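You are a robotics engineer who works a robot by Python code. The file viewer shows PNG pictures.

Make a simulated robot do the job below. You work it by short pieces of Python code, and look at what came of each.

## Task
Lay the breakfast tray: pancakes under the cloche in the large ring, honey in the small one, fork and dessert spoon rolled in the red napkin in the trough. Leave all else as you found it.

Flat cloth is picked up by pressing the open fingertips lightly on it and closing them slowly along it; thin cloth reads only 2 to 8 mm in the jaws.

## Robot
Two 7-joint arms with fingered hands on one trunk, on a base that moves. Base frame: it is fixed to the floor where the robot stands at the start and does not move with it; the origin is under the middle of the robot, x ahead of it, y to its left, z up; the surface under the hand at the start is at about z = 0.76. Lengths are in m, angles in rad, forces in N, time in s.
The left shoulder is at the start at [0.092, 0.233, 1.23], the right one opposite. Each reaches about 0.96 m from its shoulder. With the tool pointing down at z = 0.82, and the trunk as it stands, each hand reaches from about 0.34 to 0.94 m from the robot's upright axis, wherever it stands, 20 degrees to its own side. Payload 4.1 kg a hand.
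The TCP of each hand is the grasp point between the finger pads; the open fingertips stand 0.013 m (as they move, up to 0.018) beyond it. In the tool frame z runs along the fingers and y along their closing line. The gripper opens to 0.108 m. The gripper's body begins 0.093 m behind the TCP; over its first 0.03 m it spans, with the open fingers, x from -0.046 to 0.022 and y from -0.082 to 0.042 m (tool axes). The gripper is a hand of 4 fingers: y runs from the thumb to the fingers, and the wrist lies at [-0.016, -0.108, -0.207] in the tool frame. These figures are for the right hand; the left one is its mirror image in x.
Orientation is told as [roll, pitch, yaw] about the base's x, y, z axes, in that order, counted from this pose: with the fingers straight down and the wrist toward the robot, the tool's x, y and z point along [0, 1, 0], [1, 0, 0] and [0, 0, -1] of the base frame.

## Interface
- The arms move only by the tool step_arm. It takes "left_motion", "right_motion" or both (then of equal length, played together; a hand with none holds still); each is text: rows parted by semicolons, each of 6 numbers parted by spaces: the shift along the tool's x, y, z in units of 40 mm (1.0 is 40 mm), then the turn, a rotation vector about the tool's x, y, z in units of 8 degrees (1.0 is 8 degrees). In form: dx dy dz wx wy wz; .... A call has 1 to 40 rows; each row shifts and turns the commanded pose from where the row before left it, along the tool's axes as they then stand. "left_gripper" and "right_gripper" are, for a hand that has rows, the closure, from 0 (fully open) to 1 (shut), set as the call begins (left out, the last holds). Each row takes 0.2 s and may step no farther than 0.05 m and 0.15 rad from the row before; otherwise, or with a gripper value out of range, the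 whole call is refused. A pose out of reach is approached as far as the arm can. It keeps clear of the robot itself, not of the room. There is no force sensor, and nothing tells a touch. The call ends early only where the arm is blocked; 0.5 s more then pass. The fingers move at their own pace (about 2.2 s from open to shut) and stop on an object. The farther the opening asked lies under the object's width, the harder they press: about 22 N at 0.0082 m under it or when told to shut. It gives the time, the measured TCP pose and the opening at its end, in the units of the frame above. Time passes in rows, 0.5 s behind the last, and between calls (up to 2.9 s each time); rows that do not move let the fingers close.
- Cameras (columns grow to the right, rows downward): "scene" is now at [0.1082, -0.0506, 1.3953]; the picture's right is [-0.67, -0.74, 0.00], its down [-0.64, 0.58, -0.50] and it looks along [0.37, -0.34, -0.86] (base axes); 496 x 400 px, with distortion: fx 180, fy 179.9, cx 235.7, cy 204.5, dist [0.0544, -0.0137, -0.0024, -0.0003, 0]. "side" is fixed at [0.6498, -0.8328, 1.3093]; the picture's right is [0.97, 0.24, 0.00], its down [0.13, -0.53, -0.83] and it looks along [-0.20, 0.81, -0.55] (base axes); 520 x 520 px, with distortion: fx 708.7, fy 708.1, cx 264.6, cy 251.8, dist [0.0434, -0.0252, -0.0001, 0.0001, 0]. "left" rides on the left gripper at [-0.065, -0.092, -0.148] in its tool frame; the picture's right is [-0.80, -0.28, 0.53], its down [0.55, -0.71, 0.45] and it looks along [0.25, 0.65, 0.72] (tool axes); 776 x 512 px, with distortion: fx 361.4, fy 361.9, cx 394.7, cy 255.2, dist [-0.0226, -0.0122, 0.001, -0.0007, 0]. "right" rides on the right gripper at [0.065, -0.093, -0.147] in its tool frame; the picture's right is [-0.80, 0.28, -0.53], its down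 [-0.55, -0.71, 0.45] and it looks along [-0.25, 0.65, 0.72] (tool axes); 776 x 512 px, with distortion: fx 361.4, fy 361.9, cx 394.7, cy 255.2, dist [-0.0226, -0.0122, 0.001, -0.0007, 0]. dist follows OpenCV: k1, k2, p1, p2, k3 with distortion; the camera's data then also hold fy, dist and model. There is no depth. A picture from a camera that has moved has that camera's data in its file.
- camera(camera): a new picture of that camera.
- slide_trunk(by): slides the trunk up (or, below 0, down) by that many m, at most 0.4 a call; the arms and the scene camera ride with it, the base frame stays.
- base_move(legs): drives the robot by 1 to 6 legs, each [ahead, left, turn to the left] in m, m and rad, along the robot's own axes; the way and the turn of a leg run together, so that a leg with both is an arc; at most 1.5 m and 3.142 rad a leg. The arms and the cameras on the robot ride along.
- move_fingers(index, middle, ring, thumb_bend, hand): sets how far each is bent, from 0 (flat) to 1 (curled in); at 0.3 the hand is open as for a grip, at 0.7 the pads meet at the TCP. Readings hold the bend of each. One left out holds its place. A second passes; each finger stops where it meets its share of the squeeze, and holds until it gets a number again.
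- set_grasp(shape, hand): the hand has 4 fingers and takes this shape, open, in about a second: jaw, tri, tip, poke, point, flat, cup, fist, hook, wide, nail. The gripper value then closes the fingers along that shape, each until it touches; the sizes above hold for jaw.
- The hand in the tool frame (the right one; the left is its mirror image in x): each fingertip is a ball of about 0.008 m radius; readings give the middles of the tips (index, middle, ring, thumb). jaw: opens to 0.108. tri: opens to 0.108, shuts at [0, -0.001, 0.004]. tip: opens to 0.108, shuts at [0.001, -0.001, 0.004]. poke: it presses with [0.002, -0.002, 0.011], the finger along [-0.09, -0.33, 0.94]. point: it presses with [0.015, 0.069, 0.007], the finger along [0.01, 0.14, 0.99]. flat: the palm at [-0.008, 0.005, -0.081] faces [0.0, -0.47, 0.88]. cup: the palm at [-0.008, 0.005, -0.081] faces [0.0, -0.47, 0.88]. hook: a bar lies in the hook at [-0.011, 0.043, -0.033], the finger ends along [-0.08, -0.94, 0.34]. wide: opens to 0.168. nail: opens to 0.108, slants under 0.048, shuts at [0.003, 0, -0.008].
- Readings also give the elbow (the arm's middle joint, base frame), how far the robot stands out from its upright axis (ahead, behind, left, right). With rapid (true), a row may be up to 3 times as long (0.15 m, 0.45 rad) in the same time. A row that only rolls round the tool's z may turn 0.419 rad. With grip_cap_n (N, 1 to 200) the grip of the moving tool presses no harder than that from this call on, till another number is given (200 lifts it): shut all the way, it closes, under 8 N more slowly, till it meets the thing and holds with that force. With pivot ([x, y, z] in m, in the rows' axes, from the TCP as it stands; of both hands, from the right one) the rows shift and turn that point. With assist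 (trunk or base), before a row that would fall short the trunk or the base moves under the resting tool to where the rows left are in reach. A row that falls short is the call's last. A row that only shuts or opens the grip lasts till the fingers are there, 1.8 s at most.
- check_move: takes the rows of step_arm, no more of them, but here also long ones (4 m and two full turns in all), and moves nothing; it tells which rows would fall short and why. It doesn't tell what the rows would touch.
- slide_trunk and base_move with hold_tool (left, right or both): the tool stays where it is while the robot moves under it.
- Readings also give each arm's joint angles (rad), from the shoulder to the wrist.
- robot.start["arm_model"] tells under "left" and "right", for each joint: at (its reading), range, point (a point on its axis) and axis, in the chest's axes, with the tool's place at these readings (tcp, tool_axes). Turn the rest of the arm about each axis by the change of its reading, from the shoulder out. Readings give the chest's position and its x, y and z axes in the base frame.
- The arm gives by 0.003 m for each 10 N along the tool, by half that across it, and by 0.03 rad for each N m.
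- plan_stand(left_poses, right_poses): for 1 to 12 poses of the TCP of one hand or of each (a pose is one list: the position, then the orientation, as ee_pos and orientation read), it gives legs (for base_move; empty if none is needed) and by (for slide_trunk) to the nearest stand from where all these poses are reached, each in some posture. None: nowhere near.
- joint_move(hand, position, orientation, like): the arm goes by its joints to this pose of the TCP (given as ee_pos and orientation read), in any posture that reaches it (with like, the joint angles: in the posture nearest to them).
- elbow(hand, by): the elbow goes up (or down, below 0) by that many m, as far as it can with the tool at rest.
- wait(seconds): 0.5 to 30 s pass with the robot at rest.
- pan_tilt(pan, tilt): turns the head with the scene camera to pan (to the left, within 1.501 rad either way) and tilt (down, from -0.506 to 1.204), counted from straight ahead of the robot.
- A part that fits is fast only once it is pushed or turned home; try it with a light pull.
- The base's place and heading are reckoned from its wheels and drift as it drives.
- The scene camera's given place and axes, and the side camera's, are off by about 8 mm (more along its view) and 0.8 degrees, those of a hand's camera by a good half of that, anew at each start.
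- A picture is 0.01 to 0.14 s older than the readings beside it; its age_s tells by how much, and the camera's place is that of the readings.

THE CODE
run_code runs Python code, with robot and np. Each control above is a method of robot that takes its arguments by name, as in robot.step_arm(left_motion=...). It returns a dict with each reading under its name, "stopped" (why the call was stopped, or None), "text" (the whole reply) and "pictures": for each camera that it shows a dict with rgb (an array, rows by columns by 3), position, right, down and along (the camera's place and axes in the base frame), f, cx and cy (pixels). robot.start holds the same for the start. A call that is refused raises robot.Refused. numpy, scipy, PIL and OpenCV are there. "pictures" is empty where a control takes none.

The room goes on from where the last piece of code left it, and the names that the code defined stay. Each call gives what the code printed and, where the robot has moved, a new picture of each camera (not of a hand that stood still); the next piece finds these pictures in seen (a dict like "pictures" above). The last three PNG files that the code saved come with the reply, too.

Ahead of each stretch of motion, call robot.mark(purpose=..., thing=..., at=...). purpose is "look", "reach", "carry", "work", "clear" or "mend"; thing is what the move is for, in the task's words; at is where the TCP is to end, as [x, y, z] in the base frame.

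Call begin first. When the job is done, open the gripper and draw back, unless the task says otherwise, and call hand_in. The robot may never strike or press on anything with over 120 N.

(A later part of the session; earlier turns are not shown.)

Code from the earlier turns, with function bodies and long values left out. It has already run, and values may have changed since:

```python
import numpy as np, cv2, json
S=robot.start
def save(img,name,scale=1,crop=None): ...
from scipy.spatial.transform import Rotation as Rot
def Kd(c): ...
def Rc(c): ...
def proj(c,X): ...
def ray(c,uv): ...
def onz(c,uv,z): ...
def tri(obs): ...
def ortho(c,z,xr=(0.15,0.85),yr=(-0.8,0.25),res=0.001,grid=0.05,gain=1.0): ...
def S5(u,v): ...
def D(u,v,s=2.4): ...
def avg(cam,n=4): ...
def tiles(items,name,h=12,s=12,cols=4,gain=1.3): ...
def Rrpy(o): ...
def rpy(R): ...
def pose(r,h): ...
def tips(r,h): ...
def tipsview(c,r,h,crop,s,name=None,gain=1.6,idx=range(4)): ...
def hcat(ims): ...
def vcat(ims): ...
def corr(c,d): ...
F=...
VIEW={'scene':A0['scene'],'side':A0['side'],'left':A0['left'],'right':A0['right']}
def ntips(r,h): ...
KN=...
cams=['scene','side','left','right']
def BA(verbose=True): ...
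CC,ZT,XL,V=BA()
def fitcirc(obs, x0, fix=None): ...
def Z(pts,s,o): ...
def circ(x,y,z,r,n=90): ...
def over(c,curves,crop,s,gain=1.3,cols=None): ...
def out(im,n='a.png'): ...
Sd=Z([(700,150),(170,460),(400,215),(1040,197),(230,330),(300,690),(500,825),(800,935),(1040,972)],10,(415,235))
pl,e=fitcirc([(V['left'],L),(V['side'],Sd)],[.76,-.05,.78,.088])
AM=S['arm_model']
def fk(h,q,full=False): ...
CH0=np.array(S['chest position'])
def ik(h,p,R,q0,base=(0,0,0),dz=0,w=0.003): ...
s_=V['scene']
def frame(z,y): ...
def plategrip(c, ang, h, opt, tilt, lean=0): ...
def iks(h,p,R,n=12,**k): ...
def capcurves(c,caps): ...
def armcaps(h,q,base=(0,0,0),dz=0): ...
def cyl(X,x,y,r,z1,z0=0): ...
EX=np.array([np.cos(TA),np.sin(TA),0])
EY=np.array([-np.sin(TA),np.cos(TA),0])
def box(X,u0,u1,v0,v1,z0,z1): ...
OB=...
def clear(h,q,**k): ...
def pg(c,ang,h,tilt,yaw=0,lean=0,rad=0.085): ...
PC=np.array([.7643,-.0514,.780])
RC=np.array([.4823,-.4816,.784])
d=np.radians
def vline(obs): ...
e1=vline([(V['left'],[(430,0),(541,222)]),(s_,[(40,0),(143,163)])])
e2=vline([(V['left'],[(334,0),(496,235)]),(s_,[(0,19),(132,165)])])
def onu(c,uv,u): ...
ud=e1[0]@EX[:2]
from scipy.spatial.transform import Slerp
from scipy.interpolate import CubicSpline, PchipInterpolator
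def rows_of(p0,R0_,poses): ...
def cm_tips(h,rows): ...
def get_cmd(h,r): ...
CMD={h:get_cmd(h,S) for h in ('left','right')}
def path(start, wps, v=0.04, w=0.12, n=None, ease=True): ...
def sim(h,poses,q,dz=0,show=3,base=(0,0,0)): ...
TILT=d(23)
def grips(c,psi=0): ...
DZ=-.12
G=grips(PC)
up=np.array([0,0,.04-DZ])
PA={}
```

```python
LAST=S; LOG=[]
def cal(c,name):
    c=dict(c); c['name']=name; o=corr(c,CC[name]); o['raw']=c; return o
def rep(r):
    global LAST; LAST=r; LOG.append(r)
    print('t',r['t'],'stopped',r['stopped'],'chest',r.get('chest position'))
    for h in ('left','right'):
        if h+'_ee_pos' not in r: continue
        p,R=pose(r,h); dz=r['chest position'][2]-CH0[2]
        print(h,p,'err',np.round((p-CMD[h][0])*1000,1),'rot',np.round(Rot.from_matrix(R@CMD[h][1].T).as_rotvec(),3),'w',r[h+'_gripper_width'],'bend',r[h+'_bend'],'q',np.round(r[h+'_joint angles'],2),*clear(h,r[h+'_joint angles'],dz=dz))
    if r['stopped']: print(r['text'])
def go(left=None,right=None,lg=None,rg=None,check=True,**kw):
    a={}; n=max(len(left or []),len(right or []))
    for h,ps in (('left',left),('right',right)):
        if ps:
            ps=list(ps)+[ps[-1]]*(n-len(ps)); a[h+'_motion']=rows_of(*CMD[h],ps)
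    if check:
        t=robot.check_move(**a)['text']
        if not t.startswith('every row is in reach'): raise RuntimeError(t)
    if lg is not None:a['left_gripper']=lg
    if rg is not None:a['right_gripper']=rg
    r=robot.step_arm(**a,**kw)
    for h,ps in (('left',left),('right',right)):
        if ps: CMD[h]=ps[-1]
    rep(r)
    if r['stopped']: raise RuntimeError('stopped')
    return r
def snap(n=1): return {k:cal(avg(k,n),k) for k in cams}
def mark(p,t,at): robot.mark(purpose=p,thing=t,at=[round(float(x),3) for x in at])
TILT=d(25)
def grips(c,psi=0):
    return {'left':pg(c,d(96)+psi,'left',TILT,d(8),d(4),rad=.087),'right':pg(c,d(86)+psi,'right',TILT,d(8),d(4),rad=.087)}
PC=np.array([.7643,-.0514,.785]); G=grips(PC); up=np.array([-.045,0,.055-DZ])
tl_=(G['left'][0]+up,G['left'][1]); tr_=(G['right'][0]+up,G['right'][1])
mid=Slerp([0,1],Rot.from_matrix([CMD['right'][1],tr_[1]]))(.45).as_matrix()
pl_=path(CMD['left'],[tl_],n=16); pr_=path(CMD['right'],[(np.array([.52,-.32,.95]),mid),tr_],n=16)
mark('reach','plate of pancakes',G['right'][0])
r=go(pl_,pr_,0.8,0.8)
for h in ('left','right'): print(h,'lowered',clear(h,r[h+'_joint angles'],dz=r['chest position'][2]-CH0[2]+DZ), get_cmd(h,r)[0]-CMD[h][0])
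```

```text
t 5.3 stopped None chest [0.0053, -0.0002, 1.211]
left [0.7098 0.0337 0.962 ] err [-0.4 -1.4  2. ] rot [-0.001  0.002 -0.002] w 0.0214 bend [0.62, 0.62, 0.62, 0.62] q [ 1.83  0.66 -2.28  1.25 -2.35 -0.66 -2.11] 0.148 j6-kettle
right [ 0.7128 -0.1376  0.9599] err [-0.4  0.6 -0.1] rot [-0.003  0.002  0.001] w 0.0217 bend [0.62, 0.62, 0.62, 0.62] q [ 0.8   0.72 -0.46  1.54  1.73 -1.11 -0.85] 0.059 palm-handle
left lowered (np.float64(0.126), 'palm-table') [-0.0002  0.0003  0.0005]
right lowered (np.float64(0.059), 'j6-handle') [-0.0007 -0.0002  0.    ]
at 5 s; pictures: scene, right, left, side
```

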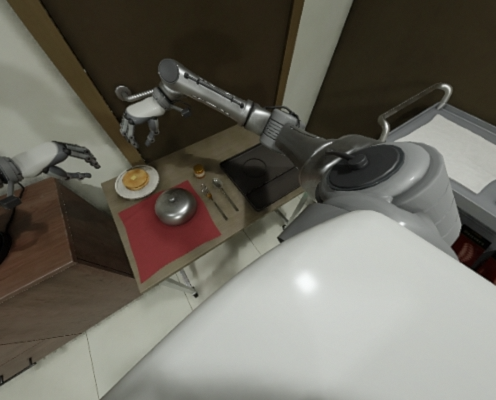

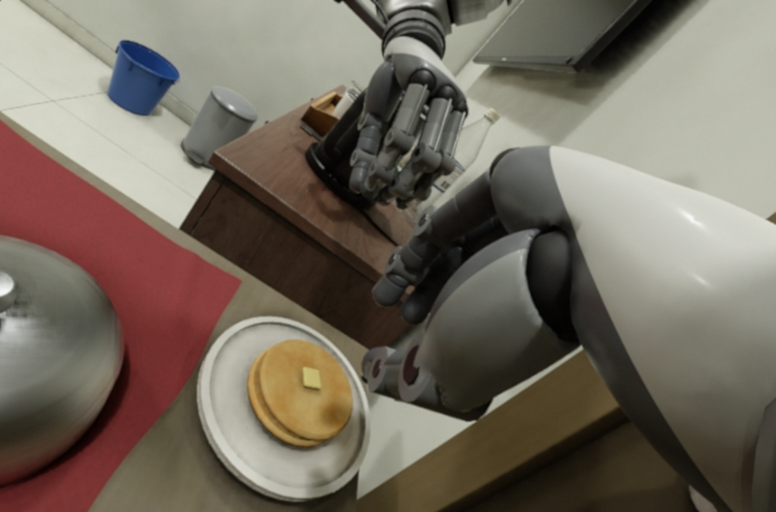

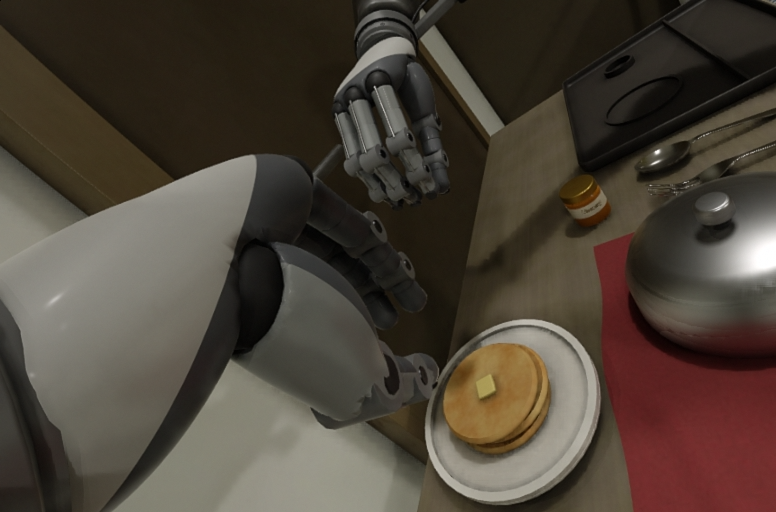

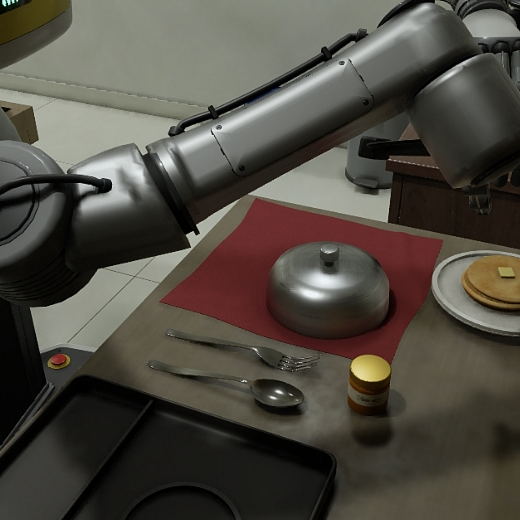

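```python
B1=snap(2); R1=LAST
print(R1['left_fingertips'],R1['right_fingertips'])
it=[]
for k,ns in (('right',['nFL','but','knob']),('left',['nFR','but','knob','hon','tine','div'])):
    for n in ns: it.append((B1[k],proj(B1[k],XL[n])[0],n+' '+k))
it.append((B1['right'],proj(B1['right'],[.5847,.2494,.7985])[0],'cab'))
tiles(it,'a.png',h=20,s=7)
def tv(c,r,h,crop,s,gain=1.8): return over(c,[np.vstack([X+0.008*np.c_[np.cos(np.linspace(0,6.28,40)),np.sin(np.linspace(0,6.28,40))]@np.linalg.svd((X-c['position'])[None])[2][1:] for X in tips(r,h)])],crop,s,gain)
out(vcat([hcat([tv(B1['right'],R1,'left',(340,100,480,220),5),tv(B1['left'],R1,'right',(325,100,465,220),5,2.3)]),hcat([tv(B1['right'],R1,'right',(340,260,480,410),5),tv(B1['left'],R1,'left',(325,260,465,410),5,2.3)])]),'b.png')
out(hcat([over(B1['right'],[circ(*pl)],(180,300,390,512),3,1.2),over(B1['left'],[circ(*pl)],(410,300,620,512),3,1.3)]),'c.png')
```

```text
[[-0.0094, 0.0184, 0.0049], [0.0087, 0.0182, 0.0038], [0.0266, 0.018, 0.0005], [0.0013, -0.0203, 0.0025]] [[0.0092, 0.0177, 0.0045], [-0.01, 0.0176, 0.0041], [-0.0267, 0.0189, 0.0003], [-0.0009, -0.0188, 0.003]]
at 5 s; pictures: a.png, b.png, c.png
```

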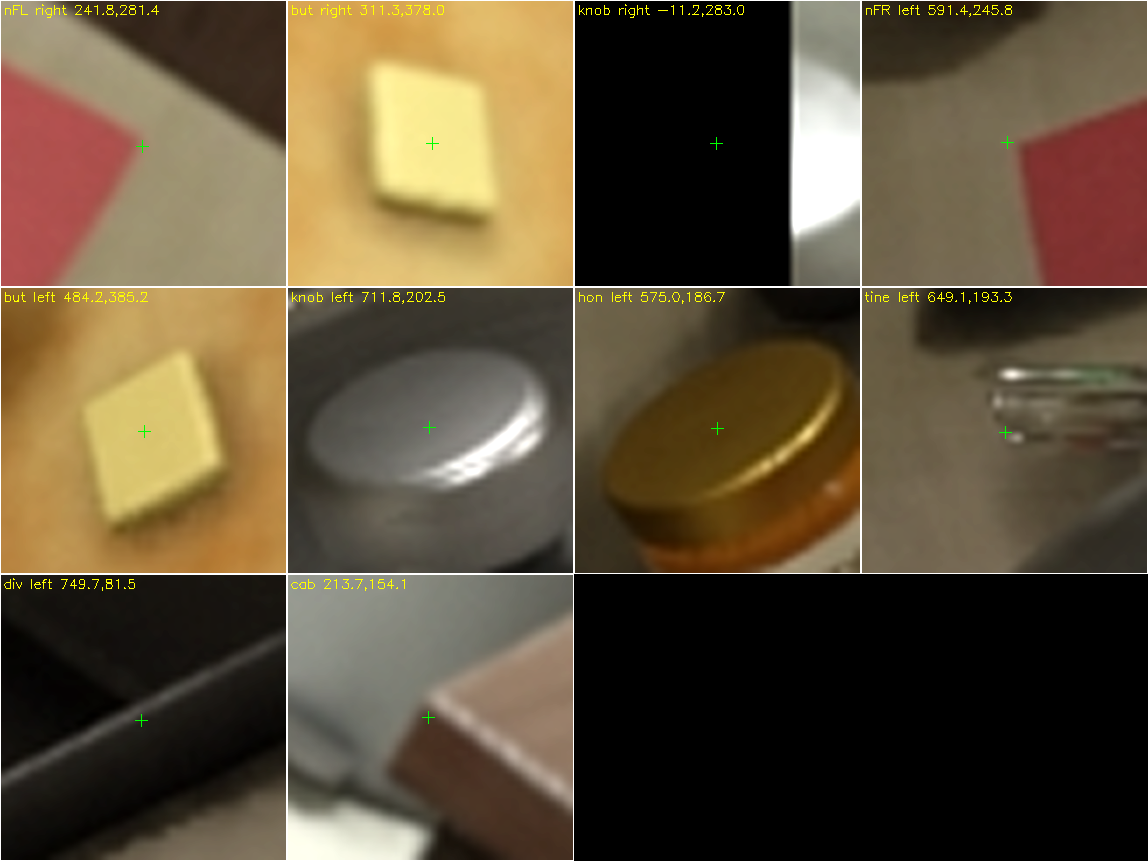

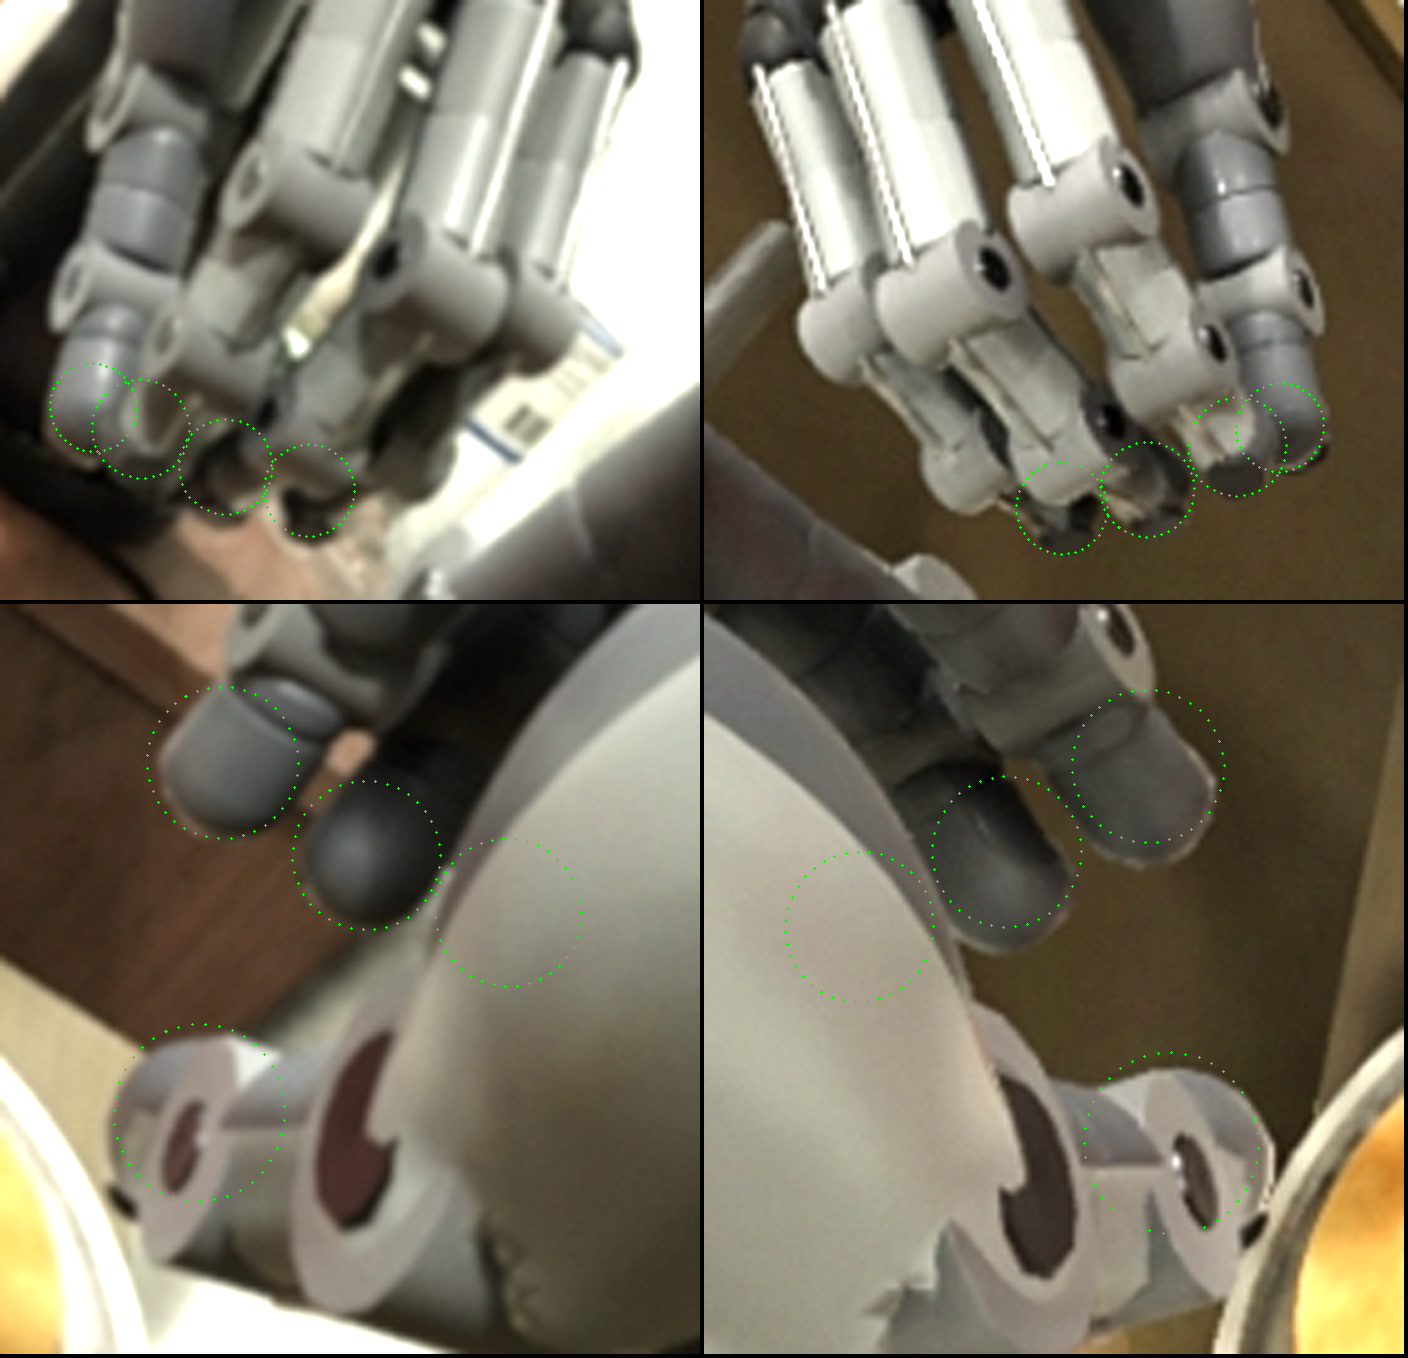

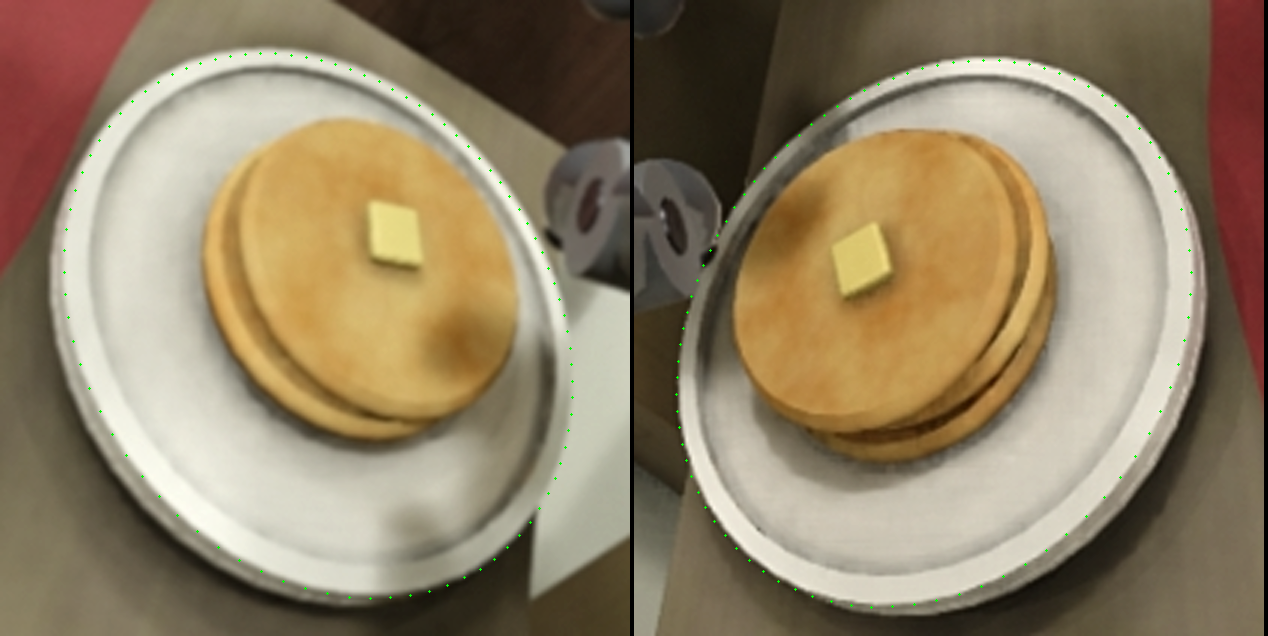

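```python
VIEW['r1']=B1['right']['raw']; VIEW['l1']=B1['left']['raw']
F['nFL']['r1']=(242.0,280.2); F['but']['r1']=(311.3,377.0); F['nFR']['l1']=(592.9,246.6); F['but']['l1']=(485.0,385.8)
F['knob']['l1']=(711.4,200.6); F['hon']['l1']=(575.7,185.6); F['tine']['l1']=(649.9,194.0)
F['cab']={'r1':(214.2,150.5),'side':(386.6,159.6),'scene':(73.3,260.3)}
N8=np.array([[.009,.018,.0045],[-.0095,.018,.004],[-.027,.0185,.0004],[-.001,-.0193,.0028]])
def t8(h): p,R=CMD[h]; return p+(N8*([-1,1,1] if h=='left' else 1))@R.T
a,b=t8('right'),t8('left')
KN+=[('r1',a[0],(385.0,292.0),2.5),('r1',a[1],(414.0,310.5),2),('l1',b[0],(412,297),2.5),('l1',b[1],(385.5,314.5),2),('l1',a[1],(413,197.5),1.5),('l1',a[2],(396,200.5),1.5),('l1',a[3],(440,185),2),('r1',b[1],(385,194),1.5),('r1',b[2],(401.5,199),1.5),('r1',b[3],(358.5,183.5),2)]
CC,ZT,XL,V=BA()
Lp=Z([(540,83),(85,520),(560,926),(973,480),(190,243),(800,160),(200,800),(330,138),(910,280),(370,900)],5,(420,215))
Rp=Z([(270,48),(130,100),(60,260),(400,92),(500,205),(570,370),(535,510),(380,596),(220,548),(110,420)],3,(180,300))
Lq=Z([(990,57),(850,102),(725,225),(677,390),(740,547),(900,605),(1060,540),(1160,413),(1196,270),(1130,120)],3,(410,300))-[634/3,0]
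pl,e=fitcirc([(V['left'],Lp),(V['side'],Sd),(V['r1'],Rp),(V['l1'],Lq)],pl);print('\nplate',pl,e)
p,R=CMD['right']
for n,u1,u2 in (('DIP',(426.3,168.1),(390.5,264.3)),('PIP',(409.7,136.1),(416,222))):
    X,e=tri([(V['l1'],np.array(u1)),(V['r1'],np.array(u2))]); print(n,R.T@(X-p),e)
# pancake top
pt,e=fitcirc([(V['left'],Z([(480,200),(212,450),(700,430),(460,675),(620,250),(280,285)],5,(420,215))),(V['r1'],Z([(340,119),(518,290),(440,170),(245,240),(400,405)],3,(180,300))),(V['side'],Z([(830,200),(520,390),(1000,640)],10,(415,235)))],[.764,-.05,.8,.05]);print('pancake',pt,e)
out(hcat([over(V['r1'],[circ(*pl),circ(pl[0],pl[1],pl[2]-.004,.0816),circ(*pt)],(180,300,390,512),4,1.1),over(V['l1'],[circ(*pl),circ(pl[0],pl[1],pl[2]-.004,.0816),circ(*pt)],(410,300,620,512),4,1.3)]),'c.png')
```

```text
cost 18.49124823051813 195 table 0.7586704907620082 0.0013507212999158103
scene [-0.0065 -0.0055 -0.0041  0.0047  0.0103 -0.0196]
side [-0.0009  0.0029 -0.003  -0.0102  0.0008  0.0015]
left [-0.0049 -0.0015  0.0051  0.0019  0.0051  0.0017]
right [ 0.0002  0.0005  0.0046 -0.0002  0.0002  0.0071]
nFR [ 0.6381 -0.2183  0.7602] [0.001  0.001  0.0012] {'scene': [-0.1, 0.2], 'right': [-0.1, 0.1], 'l1': [-0.3, -0.3]}
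nNR [ 0.3388 -0.1618  0.7605] [0.0013 0.0015 0.0016] {'scene': [-0.1, -0.0], 'side': [-0.1, -0.0]}
nNL [0.3881 0.1396 0.7611] [0.0014 0.0019 0.0017] {'scene': [-0.1, 0.0], 'side': [-0.1, 0.2]}
nFL [0.6871 0.0812 0.7618] [0.001  0.0016 0.0016] {'scene': [-0.1, 0.4], 'side': [0.3, 0.3], 'left': [0.3, 0.1], 'r1': [0.2, -0.1]}
tNL [0.3655 0.1532 0.7586] [0.0014 0.0019 0.0014] {'scene': [0.1, -0.0], 'side': [0.0, -0.3]}
tFL [0.8791 0.0709 0.7586] [0.0021 0.0017 0.0014] {'scene': [0.1, -0.3], 'left': [-0.1, 0.2]}
spE [ 0.3708 -0.2743  0.7608] [0.0009 0.0011 0.0015] {'scene': [0.2, 0.1], 'side': [0.7, -0.6], 'right': [0.1, 0.4]}
hon [ 0.6203 -0.2744  0.8089] [0.0009 0.0009 0.001 ] {'scene': [0.0, -0.1], 'side': [-0.5, 0.1], 'right': [0.3, -0.4], 'l1': [0.1, 0.5]}
knob [ 0.5465 -0.1041  0.839 ] [0.0008 0.0011 0.001 ] {'scene': [-0.2, -0.4], 'side': [-0.3, 0.1], 'l1': [0.1, 0.1]}
but [ 0.7633 -0.0482  0.8043] [0.0007 0.0008 0.001 ] {'scene': [0.3, 0.3], 'side': [0.2, -0.1], 'left': [-0.1, -0.0], 'r1': [-0.1, -0.1], 'l1': [-0.1, -0.1]}
div [ 0.4037 -0.3426  0.7752] [0.0009 0.0009 0.0015] {'side': [-0.4, 0.3], 'right': [-0.1, -0.3]}
tine [ 0.5623 -0.2317  0.7792] [0.0009 0.0009 0.0011] {'side': [0.4, 0.1], 'right': [-0.1, 0.0], 'l1': [0.2, -0.2]}
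fkE [ 0.3687 -0.2167  0.7606] [0.0012 0.0015 0.0016] {'scene': [0.1, 0.0], 'side': [0.1, -0.0]}
cab [0.5828 0.2498 0.8003] [0.0012 0.0022 0.0018] {'r1': [-0.2, 0.6], 'side': [-0.4, -0.4], 'scene': [-0.2, -0.1]}
side [0.5 0.5]; side [ 0.  -0.3]; right [-0.7  0.3]; right [0.2 0.4]; right [-0.6  1.1]; right [ 1.9 -0.5]; left [-0.9 -0.4]; left [-1.5 -0.9]; left [-0.2  1.3]; left [-1.8 -7.3]; scene [-0.6 -0.4]; scene [-0.2  0.3]; scene [ 0.4 -0.3]; r1 [1.  0.1]; r1 [-0.2 -0.7]; l1 [1.8 0.1]; l1 [-0.1  0. ]; l1 [-0.1 -0.5]; l1 [-0.2  0.6]; l1 [-0.6 -0.2]; r1 [-0.3  0.5]; r1 [-0.  -0.2]; r1 [-0.4 -1.3]; 
plate [ 0.7636 -0.0512  0.7805  0.0879] 1.51
DIP [ 0.0171  0.0234 -0.0108] [array([1. , 0.2]), array([ 1.6, -0.3])]
PIP [ 0.0214  0.0334 -0.0362] [array([2.2, 0.9]), array([ 3.7, -1.3])]
pancake [ 0.7652 -0.0512  0.7989  0.0482] 1.67
at 5 s; pictures: c.png
```

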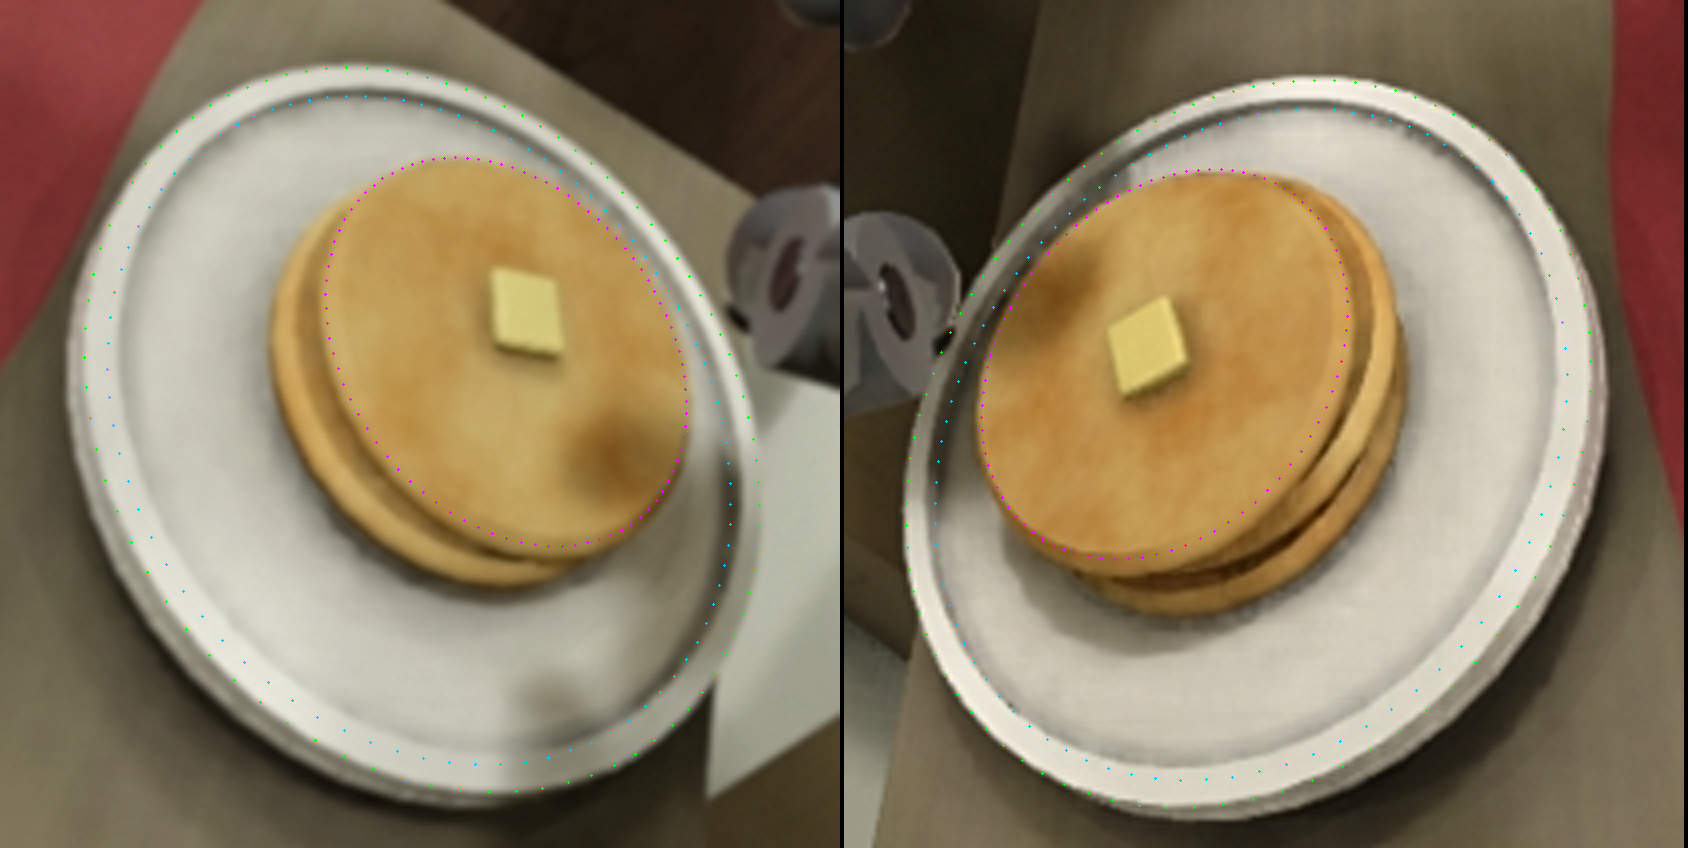

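```python
TILT=d(30)
def grips(c,psi=0):
    return {'left':pg(c,d(94)+psi,'left',TILT,d(5),d(2),rad=.0877),'right':pg(c,d(86)+psi,'right',TILT,d(5),d(2),rad=.0877)}
PC=np.array([.7636,-.0512,.7832]); G=grips(PC)
r=robot.slide_trunk(by=-0.12)
for h in CMD:
    c=get_cmd(h,r); print(h,c[0]-CMD[h][0],Rot.from_matrix(c[1]@CMD[h][1].T).as_rotvec()); CMD[h]=c
rep(r)
hov={h:(G[h][0]+[0,0,.02],G[h][1]) for h in G}
for h in G: sim(h,[hov[h],G[h]],r[h+'_joint angles'],dz=r['chest position'][2]-CH0[2],show=1)
r=go(path(CMD['left'],[hov['left']],n=5),path(CMD['right'],[hov['right']],n=5))
B2=snap(1)
def balls(c,X,r=.008): return np.vstack([x+r*np.c_[np.cos(np.linspace(0,6.28,40)),np.sin(np.linspace(0,6.28,40))]@np.linalg.svd((x-c['position'])[None])[2][1:] for x in X])
out(vcat([over(B2[h],[circ(*pl,n=200),balls(B2[h],tips(r,h)),balls(B2[h],tips(r,h)-[0,0,.02])],cr,3,1.3) for h,cr in (('right',(150,130,500,420)),('left',(290,130,640,420)))]))
```

```text
left [-0.0004 -0.0004 -0.1193] [ 0.0001  0.0006 -0.0011]
right [-0.0015 -0.0012 -0.1195] [-0.0001  0.0005 -0.0001]
t 7.3 stopped None chest [0.0056, -0.0014, 1.0907]
left [0.7097 0.0346 0.8412] err [-0.1 -0.1  0.5] rot [-0.004 -0.001 -0.001] w 0.0214 bend [0.62, 0.62, 0.62, 0.62] q [ 1.82  0.67 -2.27  1.25 -2.37 -0.65 -2.09] 0.126 palm-table
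right [ 0.7123 -0.1399  0.8405] err [ 0.6 -0.5  0. ] rot [-0.003  0.002  0.001] w 0.0217 bend [0.62, 0.62, 0.62, 0.62] q [ 0.8   0.72 -0.45  1.55  1.72 -1.11 -0.85] 0.058 j6-handle
0 0.000 [ 1.61  0.5  -2.22  0.76 -2.48 -0.98 -1.96] [0.47 0.28 1.12] 0.073 j7-cab
1 0.000 [ 1.57  0.48 -2.21  0.72 -2.49 -0.99 -1.97] [0.47 0.28 1.11] 0.054 j7-cab
0 0.000 [ 0.9   0.56 -0.39  1.08  1.83 -1.25 -1.19] [ 0.4  -0.38  0.93] 0.023 j6-handle
1 0.000 [ 0.89  0.54 -0.39  1.04  1.83 -1.25 -1.23] [ 0.4  -0.38  0.92] 0.028 j6-handle
t 8.9 stopped None chest [0.0054, -0.0006, 1.0899]
left [0.7589 0.0364 0.8014] err [ 1.4  0.1 -1.8] rot [-0.002  0.    -0.   ] w 0.0214 bend [0.62, 0.62, 0.62, 0.62] q [ 1.62  0.52 -2.21  0.8  -2.48 -0.96 -1.98] 0.078 j7-cab
right [ 0.7572 -0.1376  0.8036] err [-0.3  1.1  0.4] rot [-0.003  0.004 -0.001] w 0.0217 bend [0.62, 0.62, 0.62, 0.62] q [ 0.89  0.58 -0.4   1.13  1.84 -1.23 -1.16] 0.026 j6-handle
at 9 s; pictures: scene, right, left, side, a.png
```

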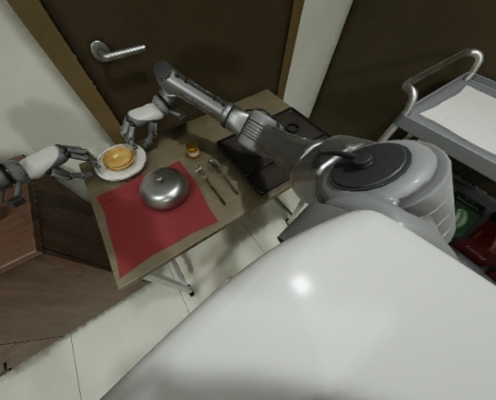

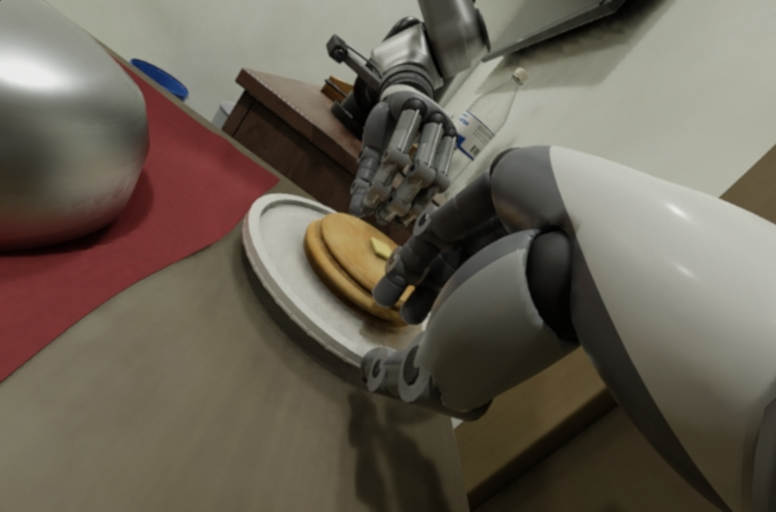

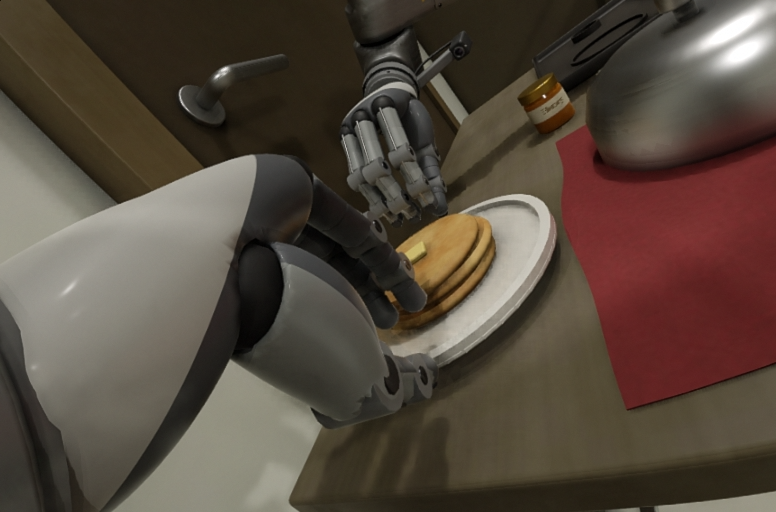

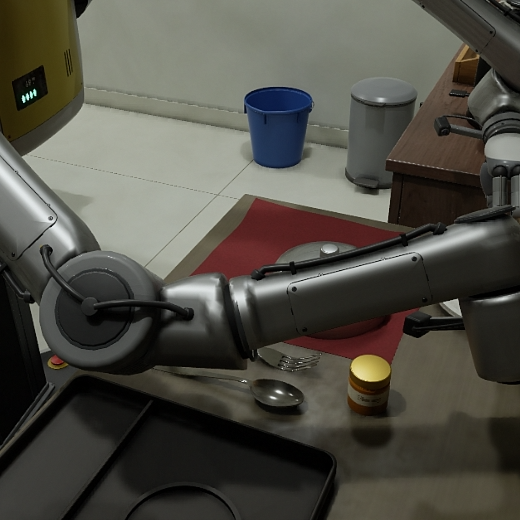

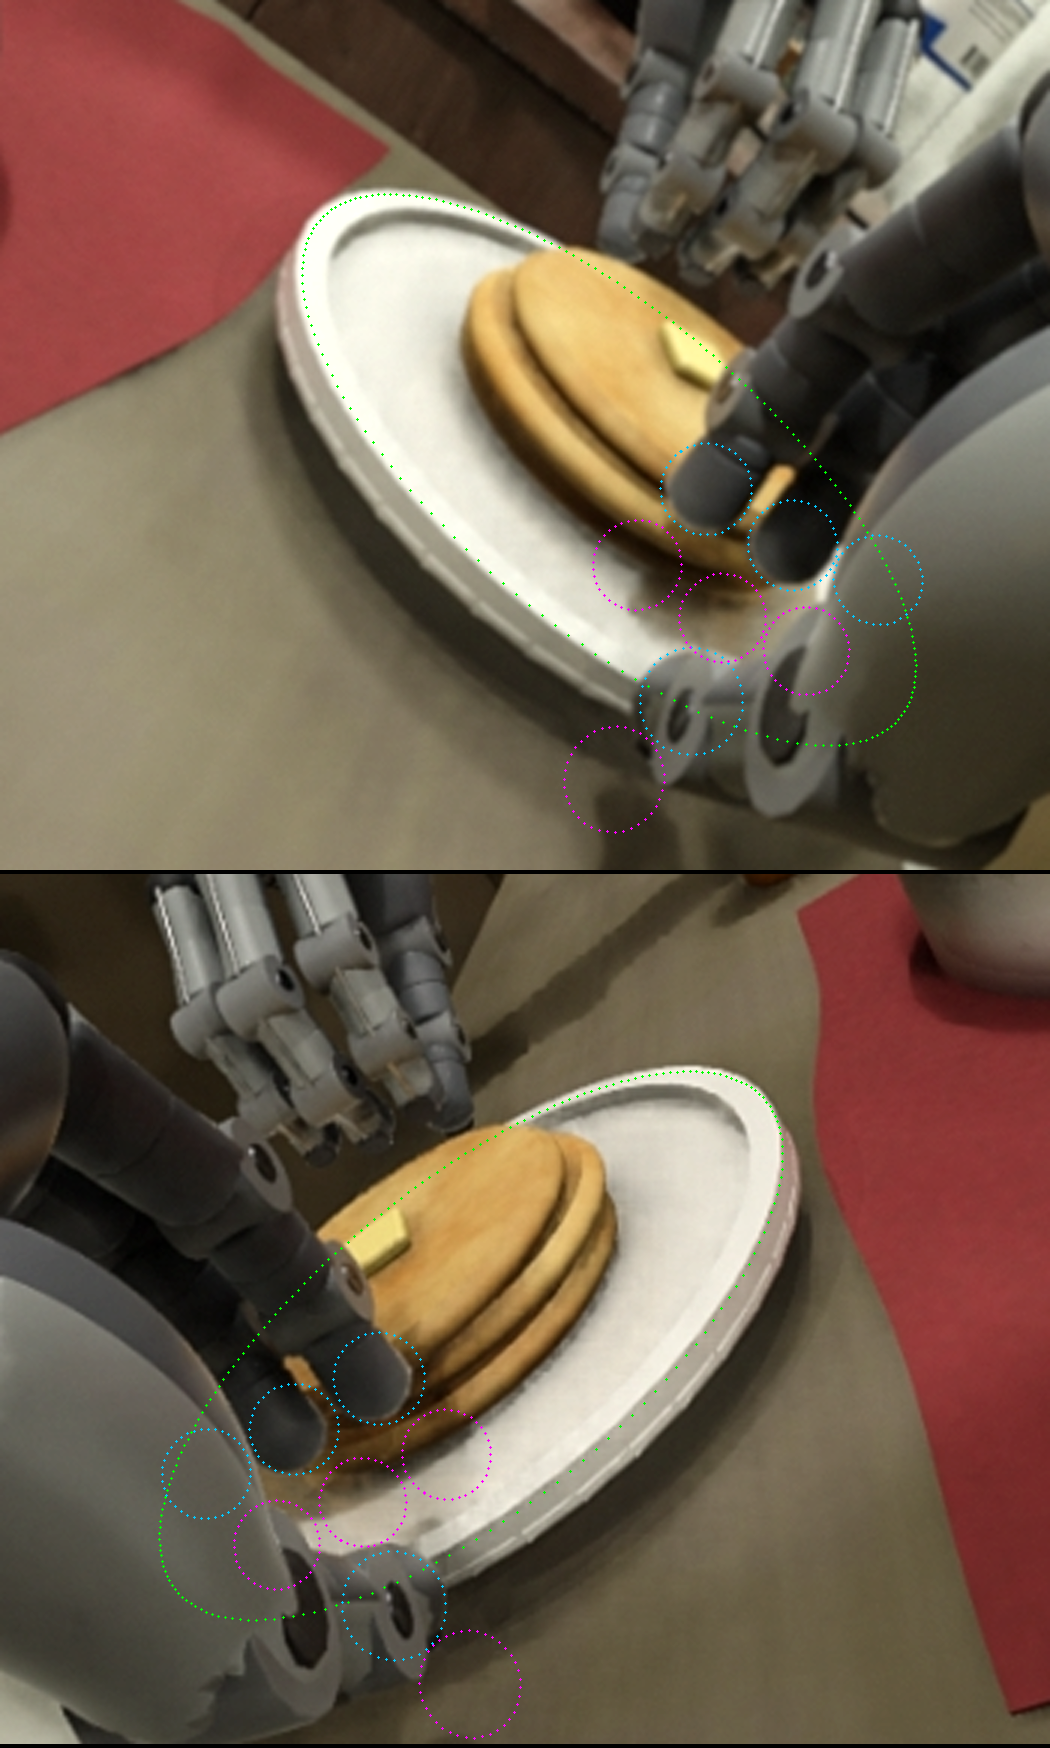

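```python
r=go(path(CMD['left'],[G['left']],n=3),path(CMD['right'],[G['right']],n=3))
for h in ('right','left'):
    r=robot.move_fingers(index=.73,middle=.73,thumb_bend=.73,hand=h)
rep(r)
def prad(r,c):
    for h in ('left','right'):
        T=tips(r,h); print(h,'r',np.hypot(T[:,0]-c[0],T[:,1]-c[1]).round(4),'z',T[:,2].round(4))
prad(r,PC)
B2=snap(1)
out(vcat([over(B2[h],[circ(*pl,n=200),balls(B2[h],tips(r,h))],cr,3,1.3) for h,cr in (('right',(150,130,500,420)),('left',(290,130,640,420)))]))
```

```text
t 10.2 stopped None chest [0.0054, -0.0004, 1.0899]
left [0.7582 0.0373 0.7825] err [ 0.7  1.  -0.7] rot [-0.002  0.     0.002] w 0.0214 bend [0.62, 0.62, 0.62, 0.62] q [ 1.58  0.5  -2.2   0.76 -2.48 -0.97 -1.99] 0.058 j7-cab
right [ 0.7571 -0.1379  0.7834] err [-0.4  0.8  0.2] rot [-0.004  0.002 -0.002] w 0.0216 bend [0.62, 0.62, 0.62, 0.62] q [ 0.88  0.56 -0.4   1.09  1.83 -1.23 -1.2 ] 0.032 j6-handle
t 12.7 stopped None chest [0.004, -0.0011, 1.0905]
left [0.758  0.0346 0.7856] err [ 0.5 -1.7  2.4] rot [-0.007 -0.001  0.001] w 0.0031 bend [0.72, 0.72, 0.62, 0.7] q [ 1.58  0.5  -2.2   0.76 -2.48 -0.97 -1.99] 0.06 j7-cab
right [ 0.7574 -0.1371  0.7871] err [-0.1  1.6  3.9] rot [0.001 0.003 0.002] w 0.0 bend [0.72, 0.71, 0.62, 0.71] q [ 0.89  0.56 -0.4   1.08  1.84 -1.24 -1.21] 0.029 j6-handle
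left r [0.0817 0.0822 0.0778 0.0936] z [0.7868 0.7884 0.7952 0.776 ]
right r [0.0848 0.0802 0.077  0.0909] z [0.7858 0.7895 0.7972 0.7813]
at 13 s; pictures: scene, right, left, side, a.png
```

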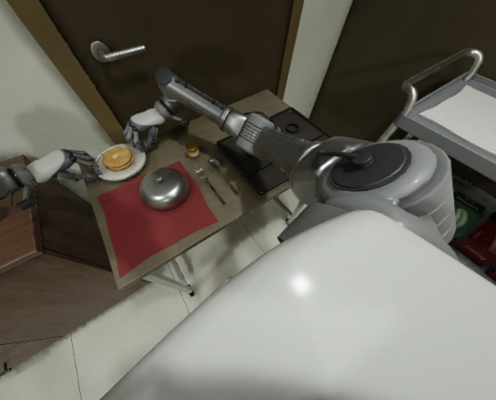

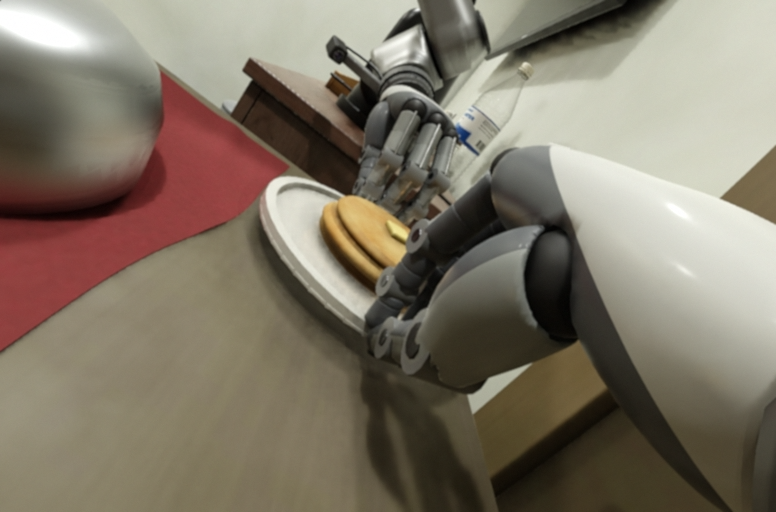

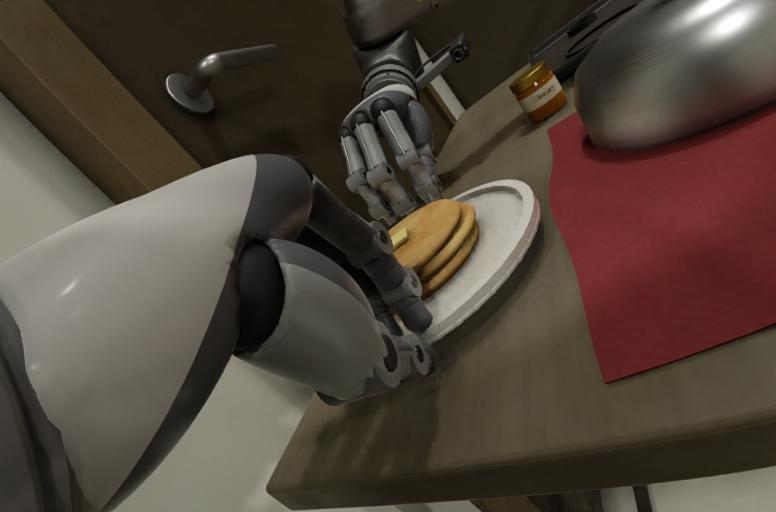

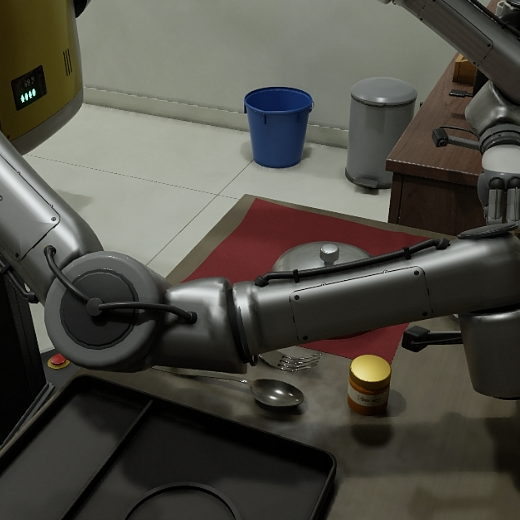

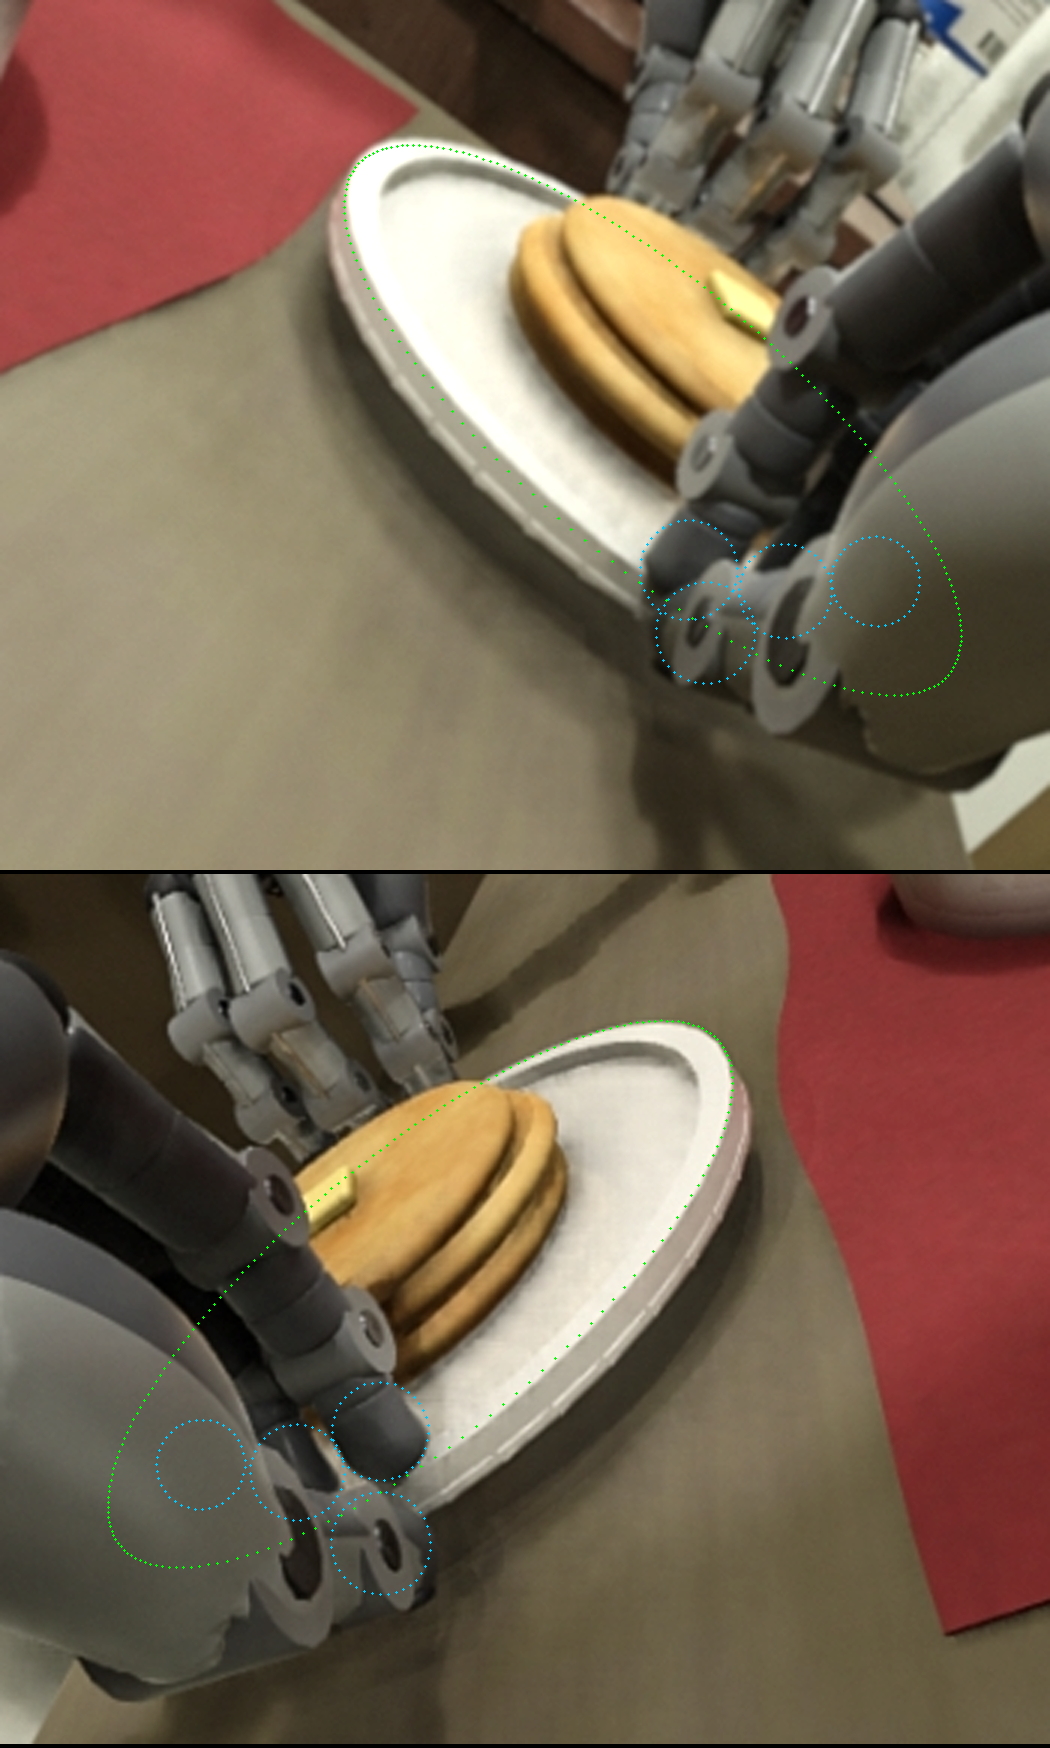

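```python
TILT=d(35)
def grips(c,psi=0):
    return {'left':pg(c,d(94)+psi,'left',TILT,d(4),d(2),rad=.087),'right':pg(c,d(86)+psi,'right',TILT,d(4),d(2),rad=.087)}
PC=np.array([.7636,-.0512,.7792]); G=grips(PC)
for h in G: sim(h,[G[h]],r[h+'_joint angles'],dz=-.12,show=1)
mark('mend','plate of pancakes',G['right'][0])
for h in ('right','left'):
    r=robot.move_fingers(index=.62,middle=.62,thumb_bend=.66,hand=h)
rep(r); prad(r,PC)
for h in CMD: print(get_cmd(h,r)[0]-CMD[h][0])
r=go(path(CMD['left'],[G['left']],n=3),path(CMD['right'],[G['right']],n=3),grip_cap_n=16)
prad(r,PC)
B2=snap(1)
out(vcat([over(B2[h],[circ(*pl,n=200),balls(B2[h],tips(r,h))],cr,5,1.3) for h,cr in (('right',(270,240,470,400)),('left',(330,240,530,400)))]))
```

```text
0 0.000 [ 1.5   0.47 -2.15  0.64 -2.48 -1.07 -2.  ] [0.47 0.28 1.08] 0.035 j7-cab
0 0.000 [ 0.9   0.52 -0.34  0.95  1.9  -1.29 -1.34] [ 0.4  -0.37  0.92] 0.025 cam-honey
t 16.0 stopped None chest [0.0049, -0.0008, 1.0907]
left [0.7587 0.0375 0.7822] err [ 1.2  1.2 -1. ] rot [-0.002  0.002  0.002] w 0.0185 bend [0.62, 0.62, 0.62, 0.66] q [ 1.58  0.5  -2.2   0.77 -2.48 -0.96 -1.99] 0.06 j7-cab
right [ 0.7575 -0.1382  0.7836] err [0.  0.5 0.4] rot [-0.004  0.003 -0.001] w 0.018 bend [0.62, 0.62, 0.62, 0.66] q [ 0.88  0.56 -0.4   1.09  1.83 -1.23 -1.2 ] 0.032 j6-handle
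left r [0.0705 0.0725 0.0808 0.0996] z [0.7879 0.7879 0.7917 0.7723]
right r [0.0688 0.071  0.0781 0.0967] z [0.7889 0.7892 0.7936 0.7731]
[ 0.0001 -0.0001 -0.    ]
[0.0001 0.0004 0.0001]
t 17.1 stopped None chest [0.0047, -0.0007, 1.0908]
left [0.7592 0.037  0.7791] err [ 1.7  1.4 -0.1] rot [0.003 0.001 0.001] w 0.0171 bend [0.62, 0.62, 0.62, 0.66] q [ 1.52  0.49 -2.15  0.69 -2.48 -1.05 -2.02] 0.043 j7-cab
right [ 0.758  -0.1381  0.7813] err [ 0.5 -0.1  2.1] rot [0.001 0.    0.002] w 0.0174 bend [0.62, 0.62, 0.62, 0.66] q [ 0.88  0.53 -0.34  0.99  1.9  -1.28 -1.32] 0.027 j6-handle
left r [0.0707 0.073  0.0805 0.0976] z [0.7862 0.7866 0.7899 0.7689]
right r [0.0694 0.0712 0.0784 0.0964] z [0.7882 0.7886 0.7928 0.7717]
at 17 s; pictures: scene, right, left, side, a.png
```

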